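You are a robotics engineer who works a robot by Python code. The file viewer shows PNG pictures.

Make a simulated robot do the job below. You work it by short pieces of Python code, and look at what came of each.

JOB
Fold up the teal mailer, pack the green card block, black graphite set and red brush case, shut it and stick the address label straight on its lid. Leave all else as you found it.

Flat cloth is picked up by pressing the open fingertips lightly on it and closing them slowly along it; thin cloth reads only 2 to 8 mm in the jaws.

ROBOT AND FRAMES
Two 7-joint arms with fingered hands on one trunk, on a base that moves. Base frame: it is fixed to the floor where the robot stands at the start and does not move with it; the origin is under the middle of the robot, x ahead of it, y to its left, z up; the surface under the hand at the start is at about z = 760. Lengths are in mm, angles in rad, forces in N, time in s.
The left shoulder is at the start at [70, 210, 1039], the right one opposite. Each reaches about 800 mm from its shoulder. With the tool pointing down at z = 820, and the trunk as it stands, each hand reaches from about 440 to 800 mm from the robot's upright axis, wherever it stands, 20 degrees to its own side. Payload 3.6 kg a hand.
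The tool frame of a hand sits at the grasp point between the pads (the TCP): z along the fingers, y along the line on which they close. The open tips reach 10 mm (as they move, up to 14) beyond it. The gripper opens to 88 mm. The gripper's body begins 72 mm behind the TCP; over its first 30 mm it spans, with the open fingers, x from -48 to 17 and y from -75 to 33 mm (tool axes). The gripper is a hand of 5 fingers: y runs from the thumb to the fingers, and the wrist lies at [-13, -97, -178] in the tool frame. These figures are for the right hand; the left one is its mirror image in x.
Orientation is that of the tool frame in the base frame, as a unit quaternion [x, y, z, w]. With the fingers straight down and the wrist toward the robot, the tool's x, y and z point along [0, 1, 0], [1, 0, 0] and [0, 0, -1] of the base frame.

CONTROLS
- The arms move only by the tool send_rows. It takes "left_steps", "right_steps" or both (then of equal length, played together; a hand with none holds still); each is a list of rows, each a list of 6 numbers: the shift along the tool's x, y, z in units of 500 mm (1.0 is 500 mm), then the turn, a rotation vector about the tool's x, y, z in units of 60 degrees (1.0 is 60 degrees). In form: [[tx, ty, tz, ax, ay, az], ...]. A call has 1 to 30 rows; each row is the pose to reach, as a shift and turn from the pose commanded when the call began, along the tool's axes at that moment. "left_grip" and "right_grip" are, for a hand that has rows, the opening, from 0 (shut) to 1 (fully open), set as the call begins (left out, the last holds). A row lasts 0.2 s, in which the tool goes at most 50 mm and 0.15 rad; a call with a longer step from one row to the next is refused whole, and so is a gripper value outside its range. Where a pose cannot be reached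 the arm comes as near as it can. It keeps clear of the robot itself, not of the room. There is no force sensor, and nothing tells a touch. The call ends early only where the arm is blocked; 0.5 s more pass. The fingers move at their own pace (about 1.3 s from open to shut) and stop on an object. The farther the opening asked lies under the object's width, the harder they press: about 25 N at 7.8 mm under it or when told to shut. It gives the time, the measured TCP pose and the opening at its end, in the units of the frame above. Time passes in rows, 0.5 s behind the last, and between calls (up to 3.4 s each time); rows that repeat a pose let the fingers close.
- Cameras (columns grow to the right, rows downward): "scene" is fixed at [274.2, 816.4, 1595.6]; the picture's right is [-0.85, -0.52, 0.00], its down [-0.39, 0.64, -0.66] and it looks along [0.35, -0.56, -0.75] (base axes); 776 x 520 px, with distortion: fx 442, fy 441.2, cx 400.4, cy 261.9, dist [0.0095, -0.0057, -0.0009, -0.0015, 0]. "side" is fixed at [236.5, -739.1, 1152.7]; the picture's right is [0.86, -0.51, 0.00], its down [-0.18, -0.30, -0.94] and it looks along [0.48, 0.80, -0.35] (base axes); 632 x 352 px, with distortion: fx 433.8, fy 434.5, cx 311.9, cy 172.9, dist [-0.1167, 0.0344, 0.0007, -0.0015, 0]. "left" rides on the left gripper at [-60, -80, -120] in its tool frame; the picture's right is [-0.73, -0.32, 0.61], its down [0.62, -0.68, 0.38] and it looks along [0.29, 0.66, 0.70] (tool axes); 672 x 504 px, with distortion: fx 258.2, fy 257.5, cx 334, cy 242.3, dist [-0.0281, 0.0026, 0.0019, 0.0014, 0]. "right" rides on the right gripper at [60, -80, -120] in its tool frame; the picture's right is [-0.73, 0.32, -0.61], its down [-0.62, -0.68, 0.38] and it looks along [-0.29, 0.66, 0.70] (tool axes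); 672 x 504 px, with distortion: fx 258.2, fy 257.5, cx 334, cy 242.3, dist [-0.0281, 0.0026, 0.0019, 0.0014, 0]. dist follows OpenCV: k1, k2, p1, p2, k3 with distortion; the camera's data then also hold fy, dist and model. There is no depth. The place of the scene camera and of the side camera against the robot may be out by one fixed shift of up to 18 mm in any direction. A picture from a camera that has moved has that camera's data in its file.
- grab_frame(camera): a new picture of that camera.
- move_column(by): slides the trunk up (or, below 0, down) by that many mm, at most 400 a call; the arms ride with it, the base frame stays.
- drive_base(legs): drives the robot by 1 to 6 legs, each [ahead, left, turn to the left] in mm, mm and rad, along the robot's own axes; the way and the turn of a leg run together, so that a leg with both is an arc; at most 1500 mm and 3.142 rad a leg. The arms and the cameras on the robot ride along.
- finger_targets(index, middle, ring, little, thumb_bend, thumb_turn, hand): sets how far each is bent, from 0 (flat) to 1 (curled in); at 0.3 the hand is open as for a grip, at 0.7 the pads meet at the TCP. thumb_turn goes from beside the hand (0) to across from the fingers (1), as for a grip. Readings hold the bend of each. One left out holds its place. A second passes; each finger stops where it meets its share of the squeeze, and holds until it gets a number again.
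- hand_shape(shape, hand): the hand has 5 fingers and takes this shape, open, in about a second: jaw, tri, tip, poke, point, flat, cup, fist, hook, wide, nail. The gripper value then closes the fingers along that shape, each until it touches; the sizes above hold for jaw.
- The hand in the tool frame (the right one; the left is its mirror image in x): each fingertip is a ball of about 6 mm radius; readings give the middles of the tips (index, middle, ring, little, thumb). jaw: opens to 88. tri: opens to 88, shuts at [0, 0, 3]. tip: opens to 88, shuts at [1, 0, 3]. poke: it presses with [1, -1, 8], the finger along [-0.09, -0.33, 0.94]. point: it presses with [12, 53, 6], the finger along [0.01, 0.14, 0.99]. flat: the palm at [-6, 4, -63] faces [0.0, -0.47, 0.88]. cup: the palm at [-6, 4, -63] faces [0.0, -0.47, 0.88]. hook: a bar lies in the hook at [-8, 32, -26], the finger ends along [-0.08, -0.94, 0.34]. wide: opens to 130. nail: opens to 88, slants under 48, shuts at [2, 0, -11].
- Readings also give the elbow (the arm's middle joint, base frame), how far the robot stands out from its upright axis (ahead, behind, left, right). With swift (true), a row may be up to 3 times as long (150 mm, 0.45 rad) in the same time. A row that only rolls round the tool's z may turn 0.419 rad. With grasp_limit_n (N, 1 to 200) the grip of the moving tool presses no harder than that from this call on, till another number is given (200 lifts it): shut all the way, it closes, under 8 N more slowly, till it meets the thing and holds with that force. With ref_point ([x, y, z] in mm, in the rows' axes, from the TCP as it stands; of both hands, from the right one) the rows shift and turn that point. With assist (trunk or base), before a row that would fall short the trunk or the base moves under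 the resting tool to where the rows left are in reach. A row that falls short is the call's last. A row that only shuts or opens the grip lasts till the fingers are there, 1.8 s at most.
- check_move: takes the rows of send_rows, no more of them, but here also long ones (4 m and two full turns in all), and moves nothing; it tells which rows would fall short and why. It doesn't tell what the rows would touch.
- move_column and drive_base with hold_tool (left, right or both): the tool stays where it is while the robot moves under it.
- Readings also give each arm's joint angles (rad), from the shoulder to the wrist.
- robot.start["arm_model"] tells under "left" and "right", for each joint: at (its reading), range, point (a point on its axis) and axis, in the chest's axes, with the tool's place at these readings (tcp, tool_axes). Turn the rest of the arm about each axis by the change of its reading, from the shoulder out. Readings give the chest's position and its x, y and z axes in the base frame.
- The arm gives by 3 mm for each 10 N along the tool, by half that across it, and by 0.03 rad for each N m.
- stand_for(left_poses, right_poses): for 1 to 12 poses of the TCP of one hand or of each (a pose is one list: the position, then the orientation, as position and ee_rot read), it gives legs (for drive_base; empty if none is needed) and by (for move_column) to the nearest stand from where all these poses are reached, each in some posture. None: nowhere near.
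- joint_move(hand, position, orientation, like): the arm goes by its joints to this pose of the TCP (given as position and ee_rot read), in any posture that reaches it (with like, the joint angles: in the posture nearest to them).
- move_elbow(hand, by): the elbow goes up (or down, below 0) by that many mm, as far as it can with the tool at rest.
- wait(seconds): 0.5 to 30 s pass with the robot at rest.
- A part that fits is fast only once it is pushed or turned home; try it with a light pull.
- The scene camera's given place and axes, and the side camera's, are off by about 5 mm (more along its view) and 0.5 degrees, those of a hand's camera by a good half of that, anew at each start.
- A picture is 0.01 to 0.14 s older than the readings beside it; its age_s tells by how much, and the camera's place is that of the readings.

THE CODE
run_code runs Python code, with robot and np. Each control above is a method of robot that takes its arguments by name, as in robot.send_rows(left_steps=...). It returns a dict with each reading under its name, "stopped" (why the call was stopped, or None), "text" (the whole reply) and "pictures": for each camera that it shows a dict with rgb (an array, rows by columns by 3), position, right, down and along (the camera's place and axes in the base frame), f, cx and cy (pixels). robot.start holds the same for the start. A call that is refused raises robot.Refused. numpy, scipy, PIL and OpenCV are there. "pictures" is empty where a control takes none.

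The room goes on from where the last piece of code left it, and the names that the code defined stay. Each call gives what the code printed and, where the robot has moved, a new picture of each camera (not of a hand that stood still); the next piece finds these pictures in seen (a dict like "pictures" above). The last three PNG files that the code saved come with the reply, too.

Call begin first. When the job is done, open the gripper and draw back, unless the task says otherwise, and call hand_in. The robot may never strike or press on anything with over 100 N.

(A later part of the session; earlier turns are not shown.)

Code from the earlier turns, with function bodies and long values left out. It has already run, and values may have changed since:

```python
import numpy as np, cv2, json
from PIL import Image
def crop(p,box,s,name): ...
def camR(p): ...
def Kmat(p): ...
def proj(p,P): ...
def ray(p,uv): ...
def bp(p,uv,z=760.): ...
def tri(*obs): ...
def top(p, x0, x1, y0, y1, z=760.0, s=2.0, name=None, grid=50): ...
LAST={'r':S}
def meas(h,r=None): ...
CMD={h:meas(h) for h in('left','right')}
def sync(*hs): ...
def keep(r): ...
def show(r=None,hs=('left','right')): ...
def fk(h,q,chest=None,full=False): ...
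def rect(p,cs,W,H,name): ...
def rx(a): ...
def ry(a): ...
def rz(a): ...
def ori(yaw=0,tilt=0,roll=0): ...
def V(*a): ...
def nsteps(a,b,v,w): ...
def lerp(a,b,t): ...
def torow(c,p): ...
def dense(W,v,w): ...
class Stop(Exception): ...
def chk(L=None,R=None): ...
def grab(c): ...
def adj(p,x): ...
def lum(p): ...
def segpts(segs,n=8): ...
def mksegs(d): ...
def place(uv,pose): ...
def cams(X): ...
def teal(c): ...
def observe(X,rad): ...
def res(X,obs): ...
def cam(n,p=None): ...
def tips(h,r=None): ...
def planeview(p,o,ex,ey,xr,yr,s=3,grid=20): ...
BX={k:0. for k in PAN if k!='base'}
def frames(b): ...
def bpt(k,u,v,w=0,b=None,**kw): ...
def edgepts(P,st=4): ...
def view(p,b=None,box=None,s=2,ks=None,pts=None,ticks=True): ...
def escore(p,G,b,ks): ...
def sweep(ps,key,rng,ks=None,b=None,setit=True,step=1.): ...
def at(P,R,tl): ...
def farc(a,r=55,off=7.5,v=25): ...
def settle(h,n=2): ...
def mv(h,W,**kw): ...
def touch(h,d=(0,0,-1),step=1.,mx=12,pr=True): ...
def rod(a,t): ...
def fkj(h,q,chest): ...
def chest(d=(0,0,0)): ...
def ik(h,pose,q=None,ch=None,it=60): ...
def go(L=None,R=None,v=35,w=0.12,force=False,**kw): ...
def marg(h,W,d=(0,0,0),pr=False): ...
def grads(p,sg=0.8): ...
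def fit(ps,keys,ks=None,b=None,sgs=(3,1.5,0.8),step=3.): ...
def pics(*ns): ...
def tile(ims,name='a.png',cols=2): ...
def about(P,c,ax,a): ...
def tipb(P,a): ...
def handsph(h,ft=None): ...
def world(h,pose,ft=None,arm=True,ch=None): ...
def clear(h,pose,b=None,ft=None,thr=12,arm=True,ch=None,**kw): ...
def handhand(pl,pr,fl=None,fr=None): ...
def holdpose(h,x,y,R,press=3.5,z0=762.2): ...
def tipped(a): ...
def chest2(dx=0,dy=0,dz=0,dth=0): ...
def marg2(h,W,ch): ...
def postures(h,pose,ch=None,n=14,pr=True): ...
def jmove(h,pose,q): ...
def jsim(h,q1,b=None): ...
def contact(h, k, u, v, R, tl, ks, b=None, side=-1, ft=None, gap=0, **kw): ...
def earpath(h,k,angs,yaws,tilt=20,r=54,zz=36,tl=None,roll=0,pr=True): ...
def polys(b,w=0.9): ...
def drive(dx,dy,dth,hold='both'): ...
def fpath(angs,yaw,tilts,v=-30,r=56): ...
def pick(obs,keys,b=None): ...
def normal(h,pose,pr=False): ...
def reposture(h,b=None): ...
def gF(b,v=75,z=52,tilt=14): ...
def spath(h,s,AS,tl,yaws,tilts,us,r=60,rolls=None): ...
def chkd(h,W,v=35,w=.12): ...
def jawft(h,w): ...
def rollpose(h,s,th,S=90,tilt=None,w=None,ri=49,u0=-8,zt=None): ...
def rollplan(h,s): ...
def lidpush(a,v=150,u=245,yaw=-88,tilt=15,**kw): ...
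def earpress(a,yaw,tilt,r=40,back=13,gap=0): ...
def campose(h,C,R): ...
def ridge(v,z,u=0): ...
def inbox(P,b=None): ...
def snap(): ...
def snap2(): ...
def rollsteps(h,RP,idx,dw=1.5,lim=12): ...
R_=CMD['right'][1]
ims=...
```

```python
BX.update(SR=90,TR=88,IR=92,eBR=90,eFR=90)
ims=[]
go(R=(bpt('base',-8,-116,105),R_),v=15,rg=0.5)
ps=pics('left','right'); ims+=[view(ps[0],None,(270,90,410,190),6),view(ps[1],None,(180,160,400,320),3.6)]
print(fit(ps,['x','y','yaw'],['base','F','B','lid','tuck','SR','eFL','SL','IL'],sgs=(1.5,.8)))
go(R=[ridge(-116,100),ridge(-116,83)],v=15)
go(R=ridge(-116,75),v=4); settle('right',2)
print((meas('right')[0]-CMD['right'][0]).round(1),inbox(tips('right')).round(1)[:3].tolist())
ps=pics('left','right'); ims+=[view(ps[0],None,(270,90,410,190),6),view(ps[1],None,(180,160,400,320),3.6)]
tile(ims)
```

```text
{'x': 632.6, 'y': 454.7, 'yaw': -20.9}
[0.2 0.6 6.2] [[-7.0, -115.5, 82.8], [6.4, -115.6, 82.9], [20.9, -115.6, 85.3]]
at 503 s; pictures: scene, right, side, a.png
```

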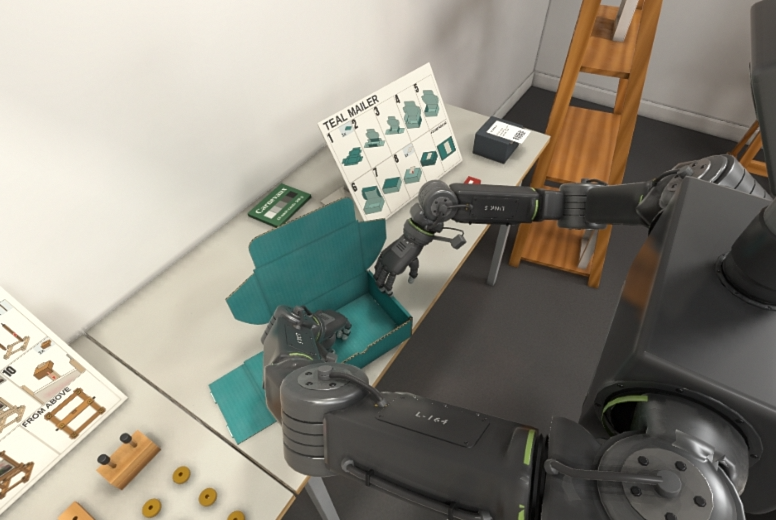

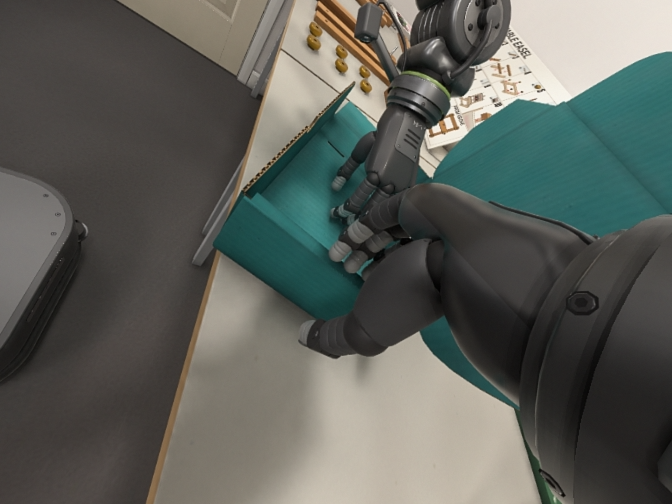

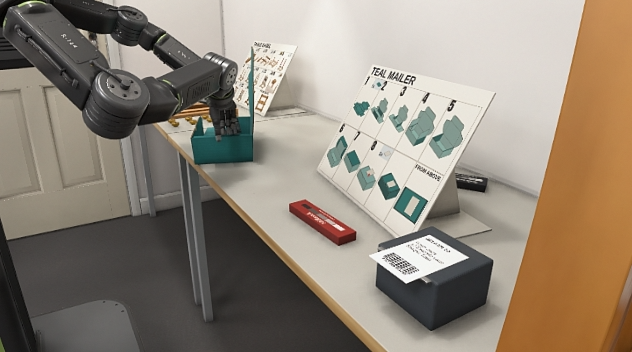

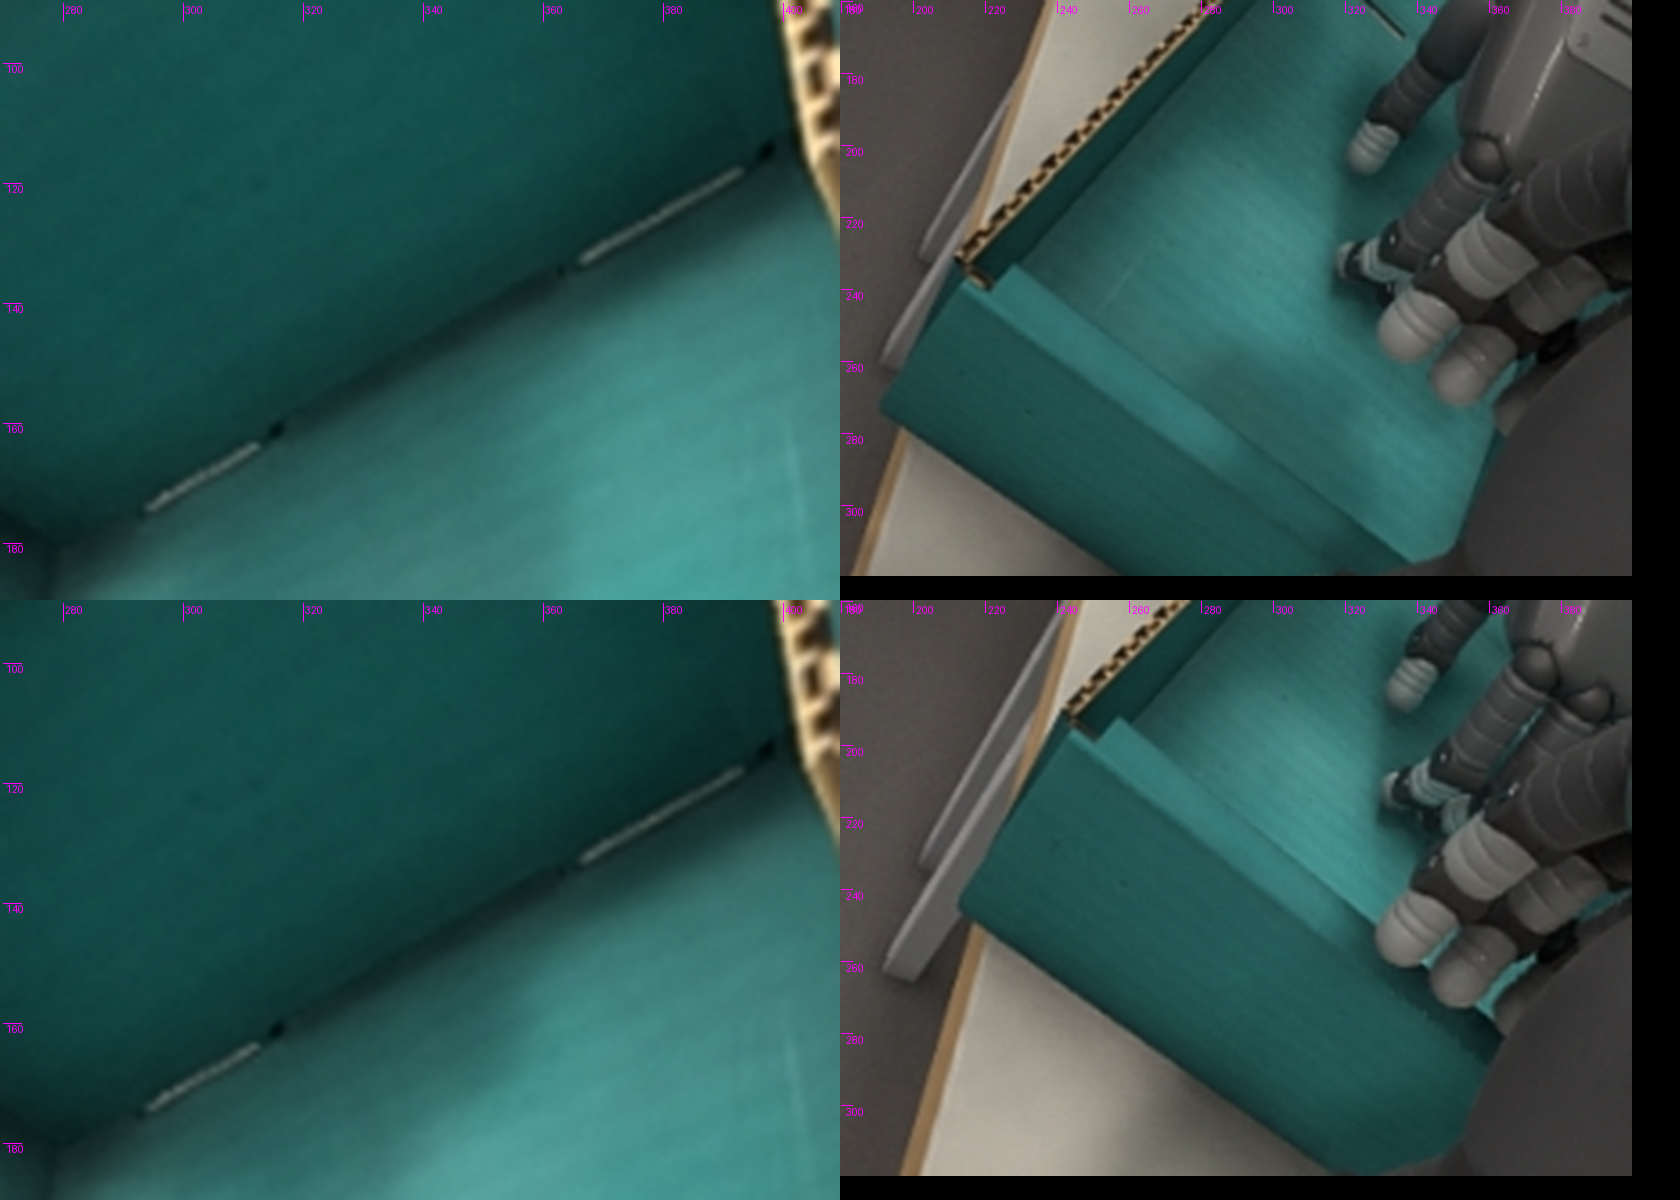

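```python
ims=[]
go(R=ridge(-116,100),v=10)
R_=ori(BX['yaw']+90,0)
go(R=(bpt('base',-8,-118,100),R_),v=15,rg=26/88)
go(R=(bpt('base',-8,-118,17),R_),v=15)
for w,l in ((10,25),(0,25)):
    go(rg=w/88,lim=l); settle('right',4)
    print(LAST['r']['right_grip_width'],(meas('right')[0]-CMD['right'][0]).round(1),LAST['r']['right_bend'])
ps=pics('left','right'); ims+=[view(ps[0],None,(270,90,410,190),6),view(ps[1],None,(220,120,400,320),3)]
go(rg=0,lim=3); settle('right',5)
print(LAST['r']['right_grip_width'],(meas('right')[0]-CMD['right'][0]).round(1),LAST['r']['right_bend'])
ps=pics('left','right'); ims+=[view(ps[0],None,(270,90,410,190),6),view(ps[1],None,(220,120,400,320),3)]
tile(ims)
```

```text
8.8 [1.6 0.1 0.9] [0.65, 0.66, 0.66, 0.68, 0.67, 1.0]
7.3 [ 1.8 -0.5 -1. ] [0.68, 0.68, 0.67, 0.69, 0.67, 1.0]
7.7 [ 2.8 -0.2  0.7] [0.66, 0.66, 0.67, 0.69, 0.68, 1.0]
at 514 s; pictures: scene, right, side, a.png
```

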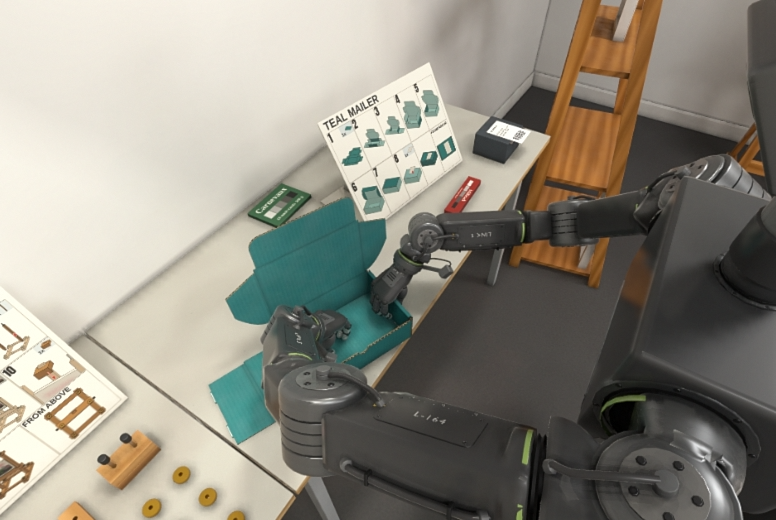

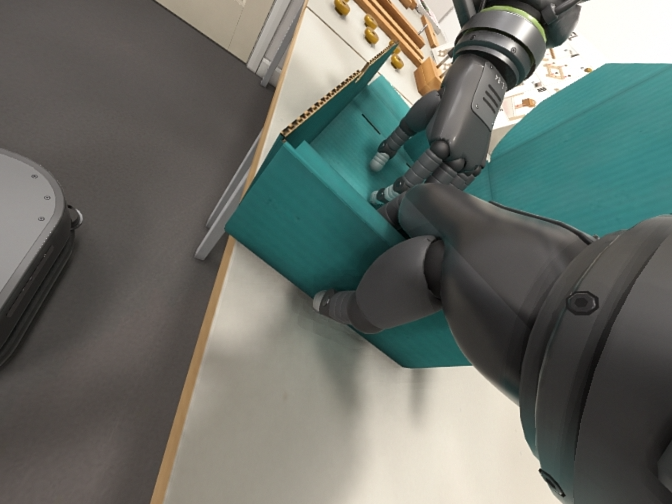

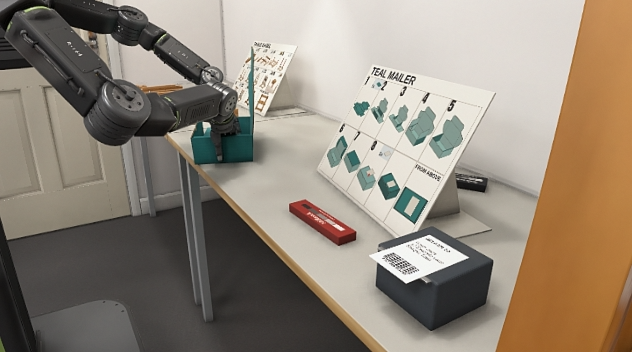

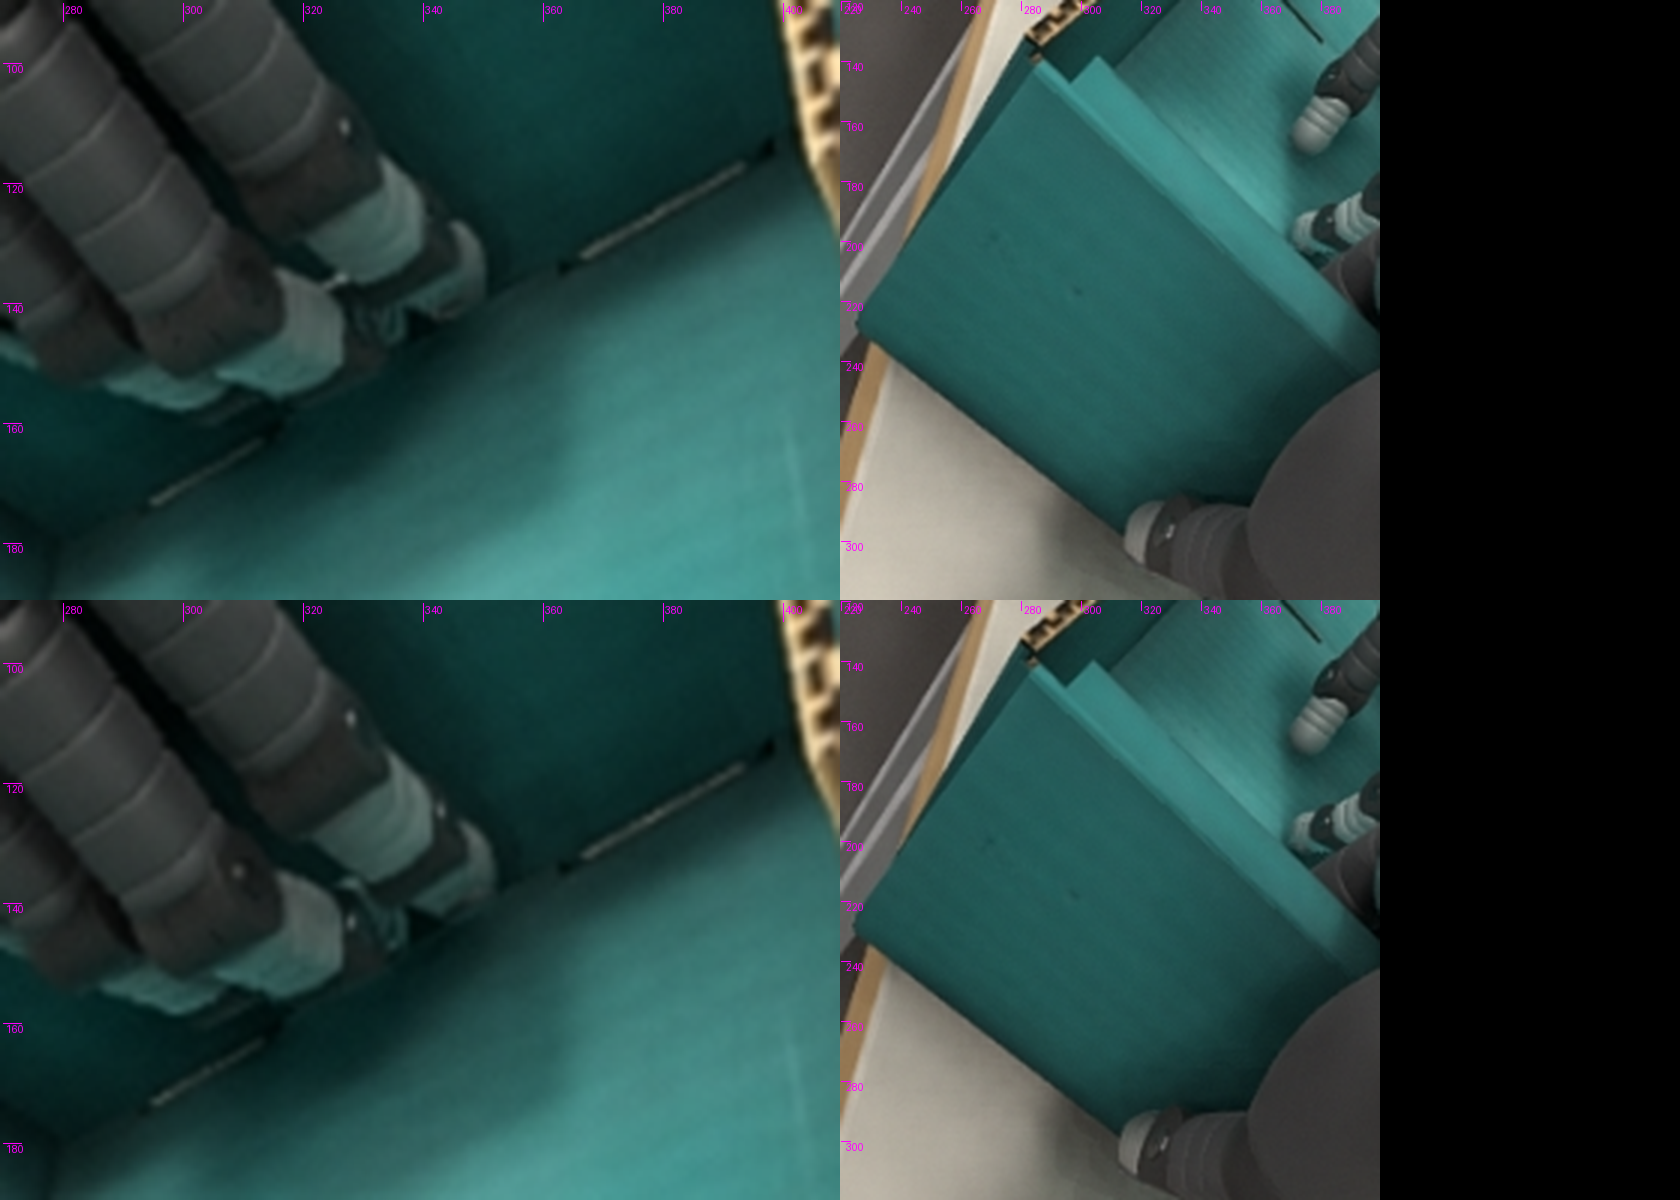

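```python
ims=[]
go(R=(bpt('base',-8,-118,12),R_),v=2,rg=0,lim=6); settle('right',3)
print(LAST['r']['right_grip_width'],(meas('right')[0]-CMD['right'][0]).round(1),LAST['r']['right_bend'])
ps=pics('left','right'); ims+=[view(ps[0],None,(270,90,410,190),6),view(ps[1],None,(220,120,400,320),3)]
go(R=(bpt('base',-8,-117.5,14),R_),v=2,rg=16/88,lim=6); settle('right',4)
print(LAST['r']['right_grip_width'],(meas('right')[0]-CMD['right'][0]).round(1),LAST['r']['right_bend'])
ps=pics('left','right'); ims+=[view(ps[0],None,(270,90,410,190),6),view(ps[1],None,(220,120,400,320),3)]
tile(ims)
```

```text
8.8 [2.  1.2 3.9] [0.67, 0.67, 0.67, 0.7, 0.66, 1.0]
15.1 [ 0.3 -0.5  0. ] [0.63, 0.63, 0.63, 0.62, 0.63, 1.0]
at 517 s; pictures: scene, right, side, a.png
```

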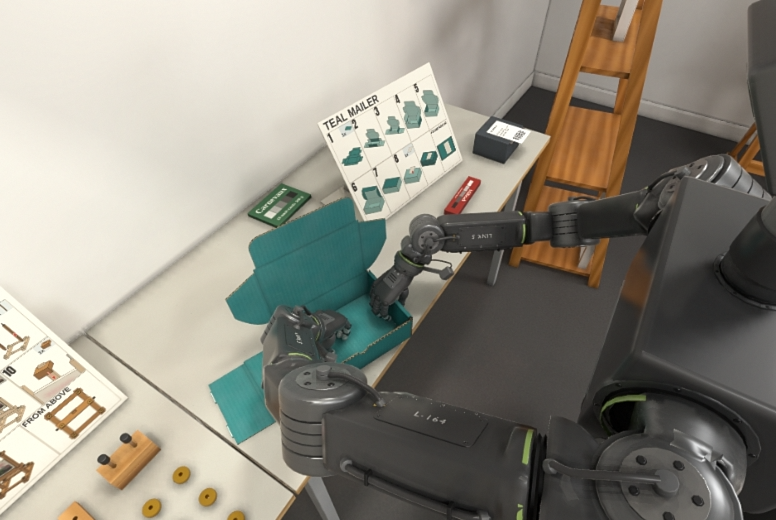

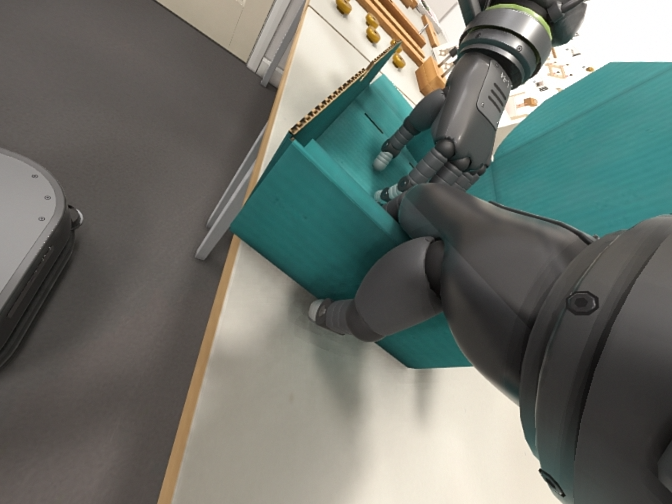

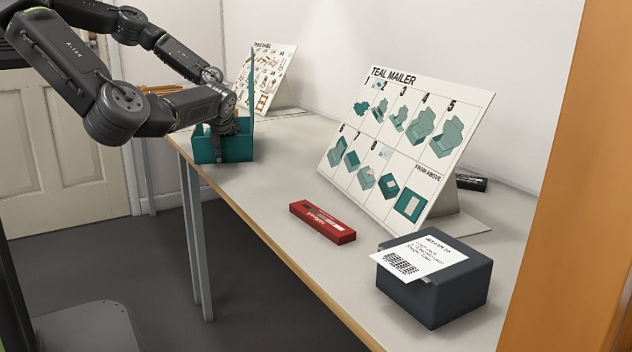

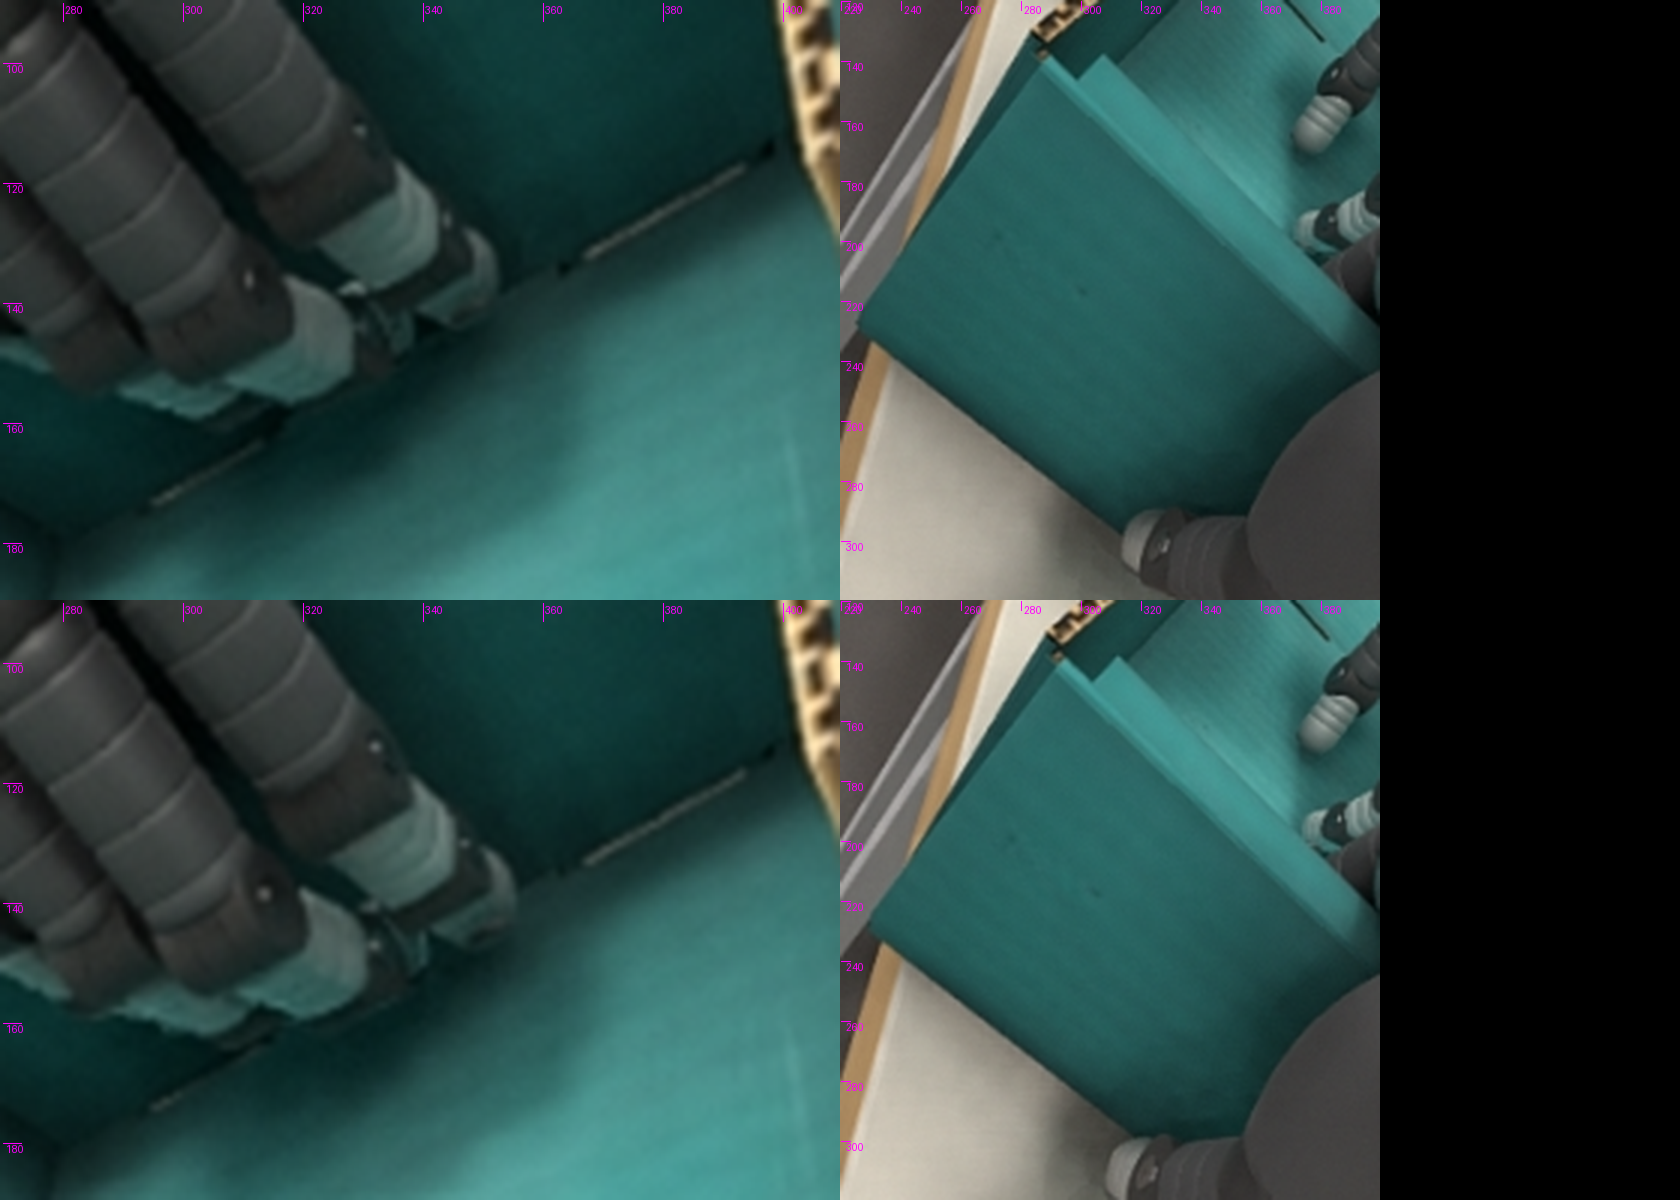

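```python
go(R=(bpt('base',-8,-118,20),R_),v=5,rg=30/88)
go(R=[(bpt('base',-8,-118,105),R_),(bpt('base',-30,-190,150),R_)],v=25)
HL0=CMD['left']
ev=rz(BX['yaw']).apply([0,1,0]); eu=rz(BX['yaw']).apply([1,0,0])
P=(HL0[0]+V(0,0,15)-ev*75+eu*8,HL0[1])
print(clear('left',P,thr=15))
go(L=[(HL0[0]+V(0,0,15),HL0[1]),P],v=15,tol=14); settle('left',2)
ps=pics('left','right'); print(inbox(ps[0]['position']))
A=planeview(ps[0],bpt('base',0,0,1.1),-eu,ev,(-80,80),(-135,-95),s=11,grid=10)
tile([view(ps[0],None,None,1.5),Image.fromarray(A)])
```

```text
{'index:base': 7, 'middle:base': 7, 'thumb:base': 8, 'index:table': 9, 'ring:base': 10, 'middle:table': 10, 'thumb:table': 11, 'ring:table': 12}
[-81.   -2.7 139.8]
at 523 s; pictures: scene, right, left, side
```

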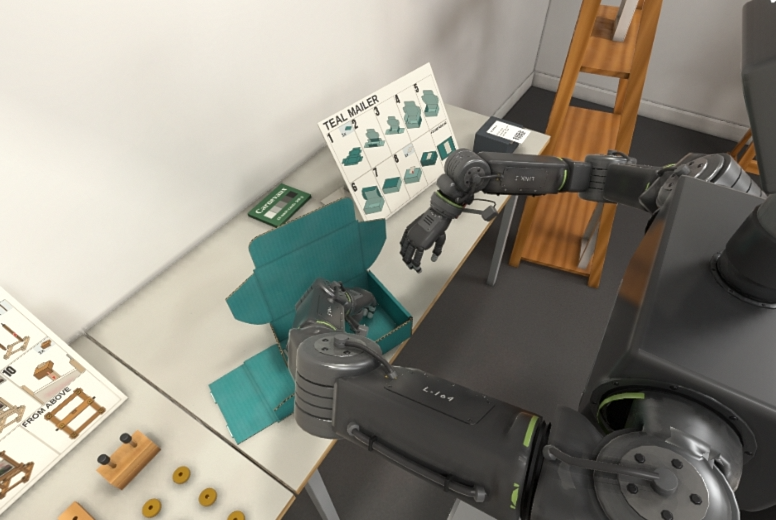

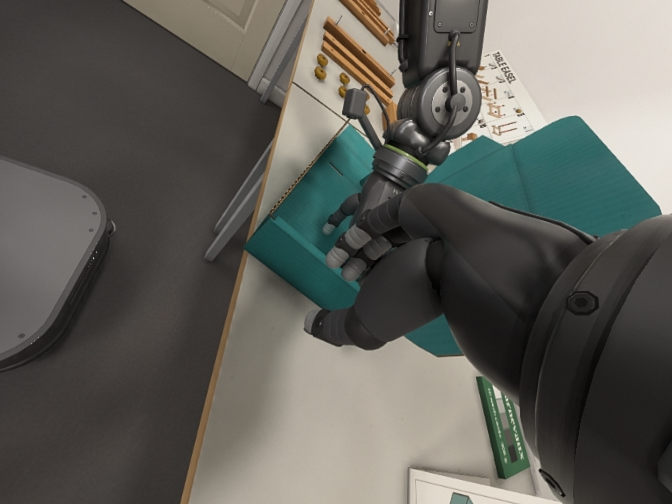

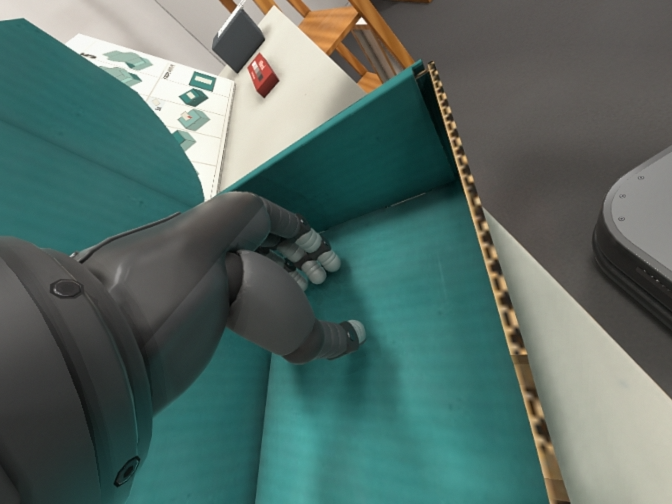

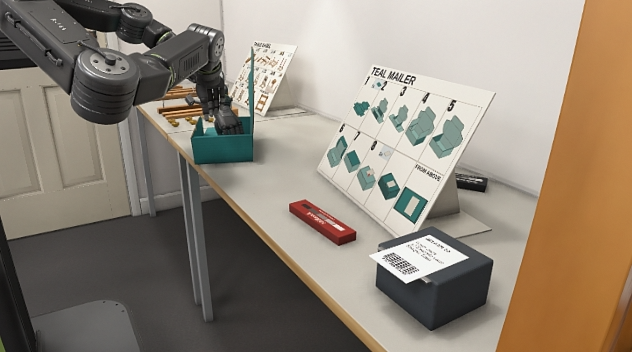

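```python
def avg(name,n=6):
    ps_=[pics(name)[0] for _ in range(n)]; p=dict(ps_[0]); p['rgb']=np.mean([q['rgb'].astype(float) for q in ps_],0).round().astype(np.uint8); return p
def boost(I,g=1.8):
    a=np.array(I).astype(float); return Image.fromarray(np.clip(a*g,0,255).astype(np.uint8))
p=avg('left')
tile([boost(view(p,None,(370,175,450,220),14,ticks=False)),boost(view(p,None,(390,45,460,100),12,ticks=False),1.3)])
```

```text
at 523 s; pictures: none, as the robot has not moved
```

View a.png

```text
The path a.png is not an absolute path, it should start with `/`. Maybe you meant /a.png?
```

```python
import os
print(os.getcwd(), os.listdir('.'), os.path.getsize('a.png'), Image.open('a.png').size)
```

```text
/workdir/runs/start0 ['now.json', '.link', 'r.png', '.new', 'a.png', '.mark', 'c.png', '.shown', 'l.png', 'printed.txt', 'pics', 'b.png'] 366494 (2240, 660)
at 523 s; pictures: none, as the robot has not moved
```

View /workdir/runs/start0/a.png

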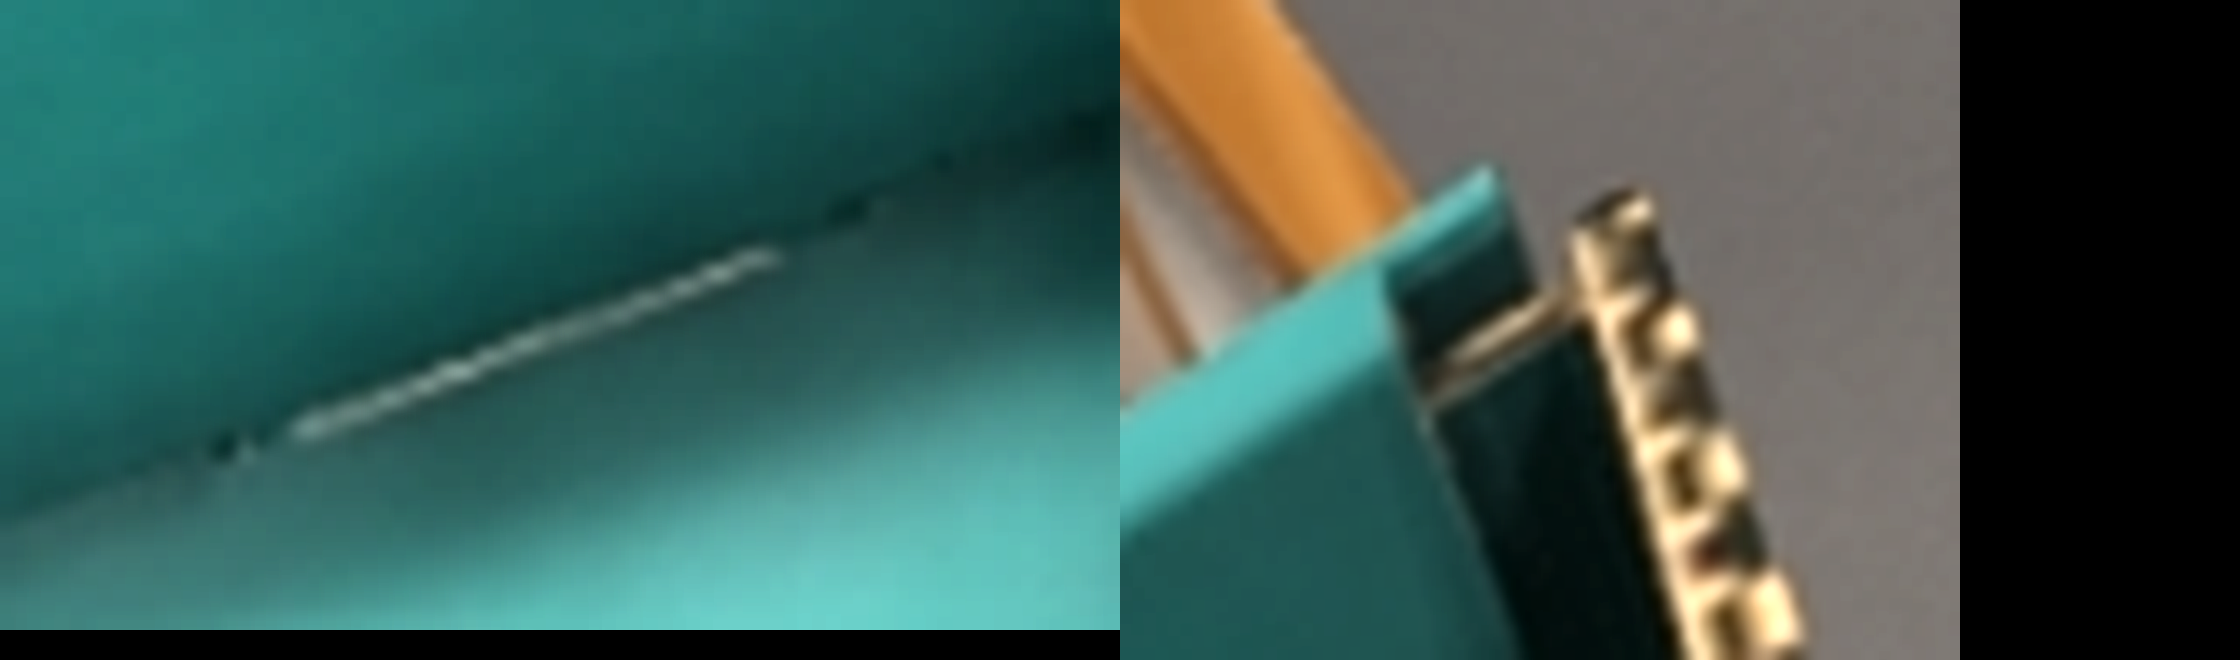

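```python
P=(HL0[0]+V(0,0,15),HL0[1])
go(L=P,v=20)
P=campose('right',bpt('base',-135,-116,112),ori(BX['yaw']+35,50))
W=[(P[0]+V(0,0,50),P[1]),P]
print(clear('right',P,thr=20),handhand(CMD['left'],P),chkd('right',W))
go(R=W,v=30); settle('right',2)
p=avg('right',4)
A=planeview(p,bpt('base',-74,0,0),ev,V(0,0,-1),(-135,-95),(-90,-55),s=24,grid=5)
tile([view(p,None,None,1.4),boost(Image.fromarray(A),1.4)])
```

```text
{'thumb:TR': 14, 'thumb:IR': 14, 'thumb:SR': 19} (67, 'index', 'index') every row is in reach
at 528 s; pictures: scene, right, left, side, a.png
```

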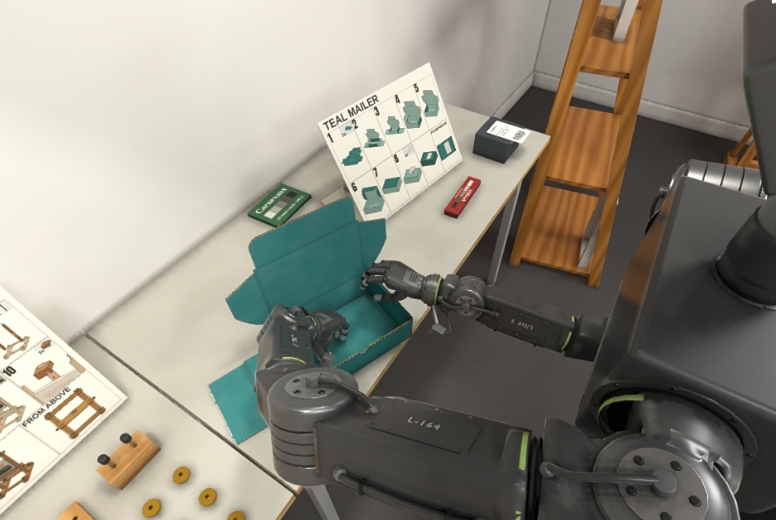

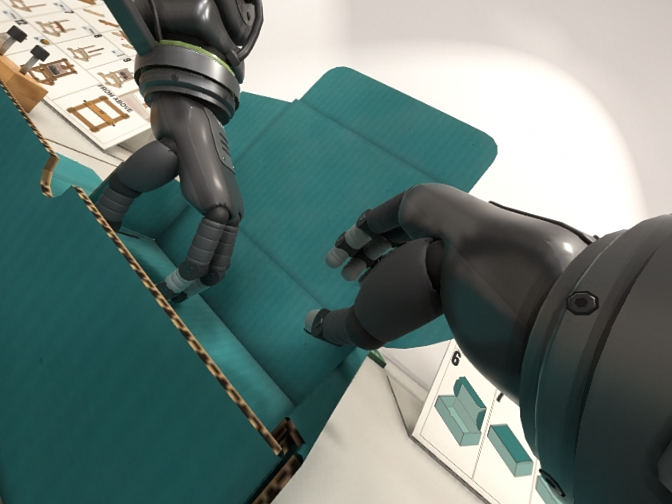

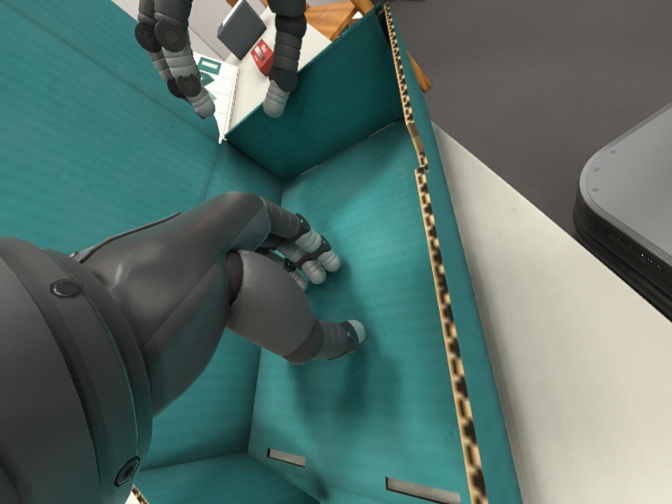

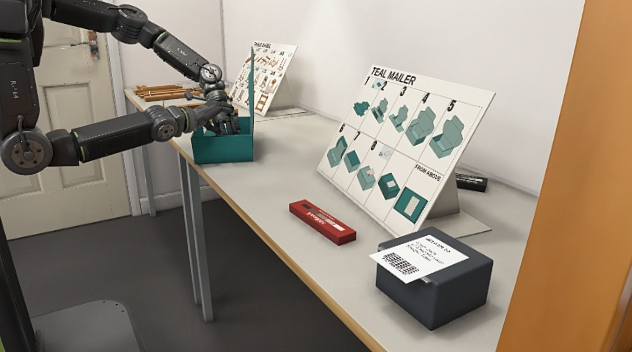

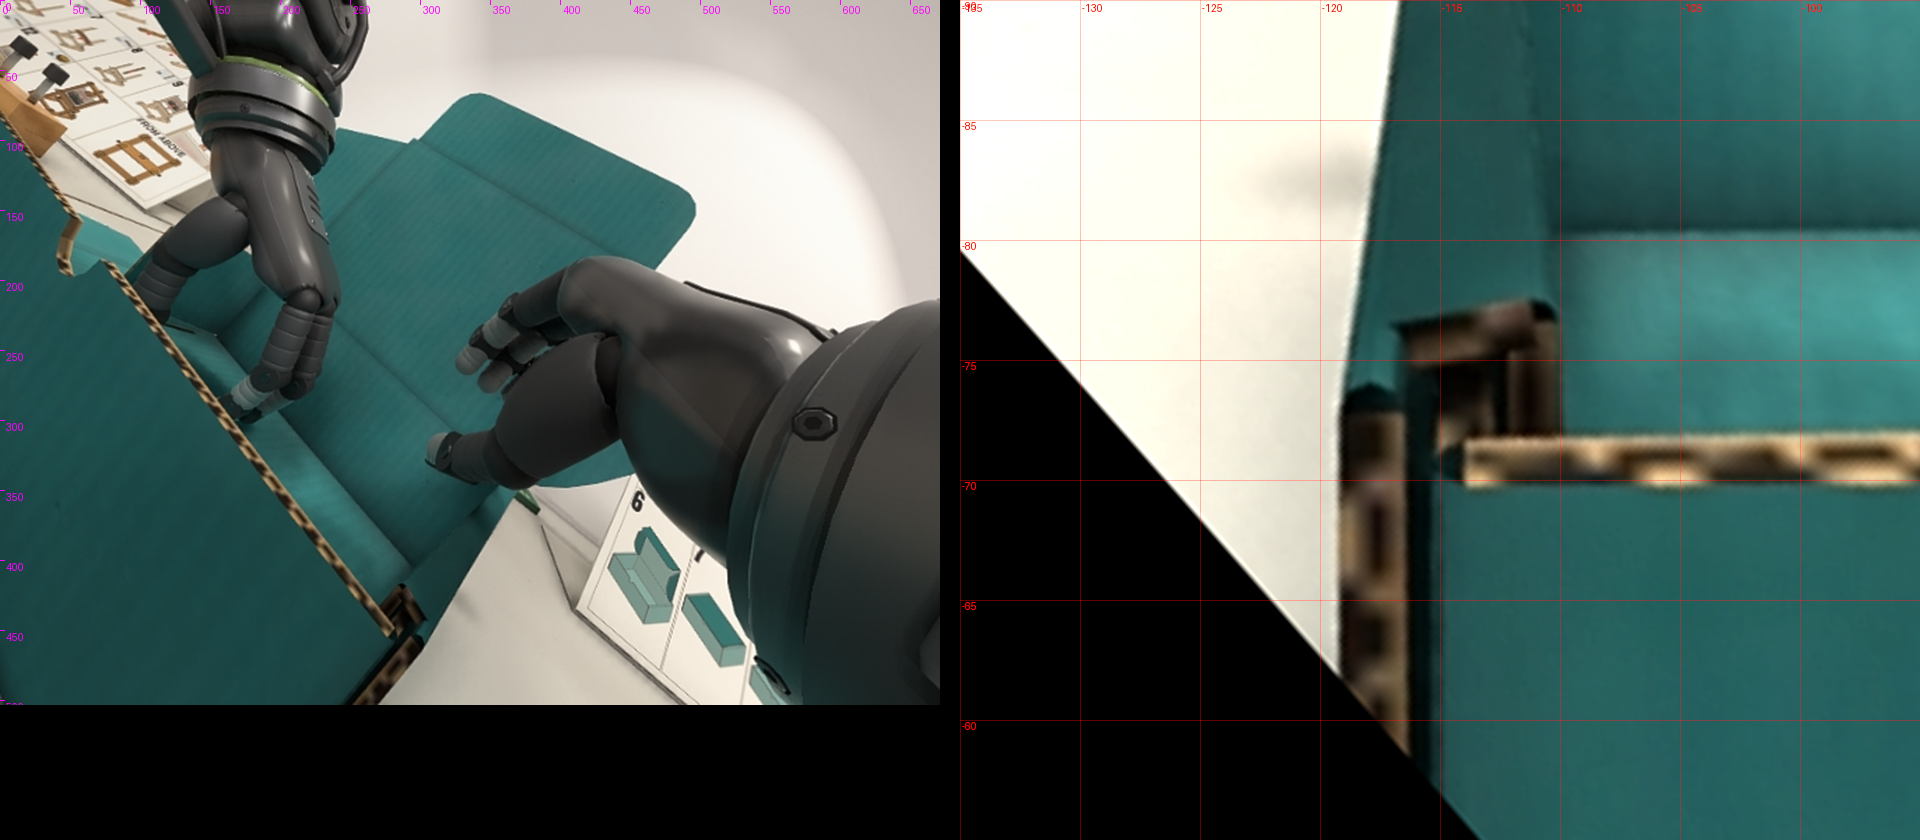

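```python
ps=pics('left','right')
b={**BX}; print(fit(ps,['x','y','yaw','F','B'],['base','F','B','lid','tuck','SR','TR','IR','eFL','SL','IL'],b=b,sgs=(1.5,.8)))
go(R=[(CMD['right'][0]+V(0,0,30),CMD['right'][1]),ridge(-112,110)],v=30,rg=.5)
p0=avg('left',4)
go(R=ridge(-112,85),v=15); go(R=ridge(-112,76),v=4); settle('right',2)
print((meas('right')[0]-CMD['right'][0]).round(1),inbox(tips('right')).round(1)[:3].tolist())
p1=avg('left',4); pr=pics('right')[0]
go(R=ridge(-112,100),v=8); p2=avg('left',4)
tile([boost(view(p,None,(350,108,410,148),14,ticks=False)) for p in (p0,p1,p2)]+[view(pr,None,(220,160,400,290),4.3)])
```

```text
{'x': 636.4, 'y': 454.2, 'yaw': -21.5, 'F': 88.4, 'B': 86.8}
[0.8 0.6 0.8] [[-8.1, -111.4, 77.8], [8.0, -109.7, 76.1], [20.5, -111.0, 80.4]]
at 535 s; pictures: scene, right, side, a.png
```

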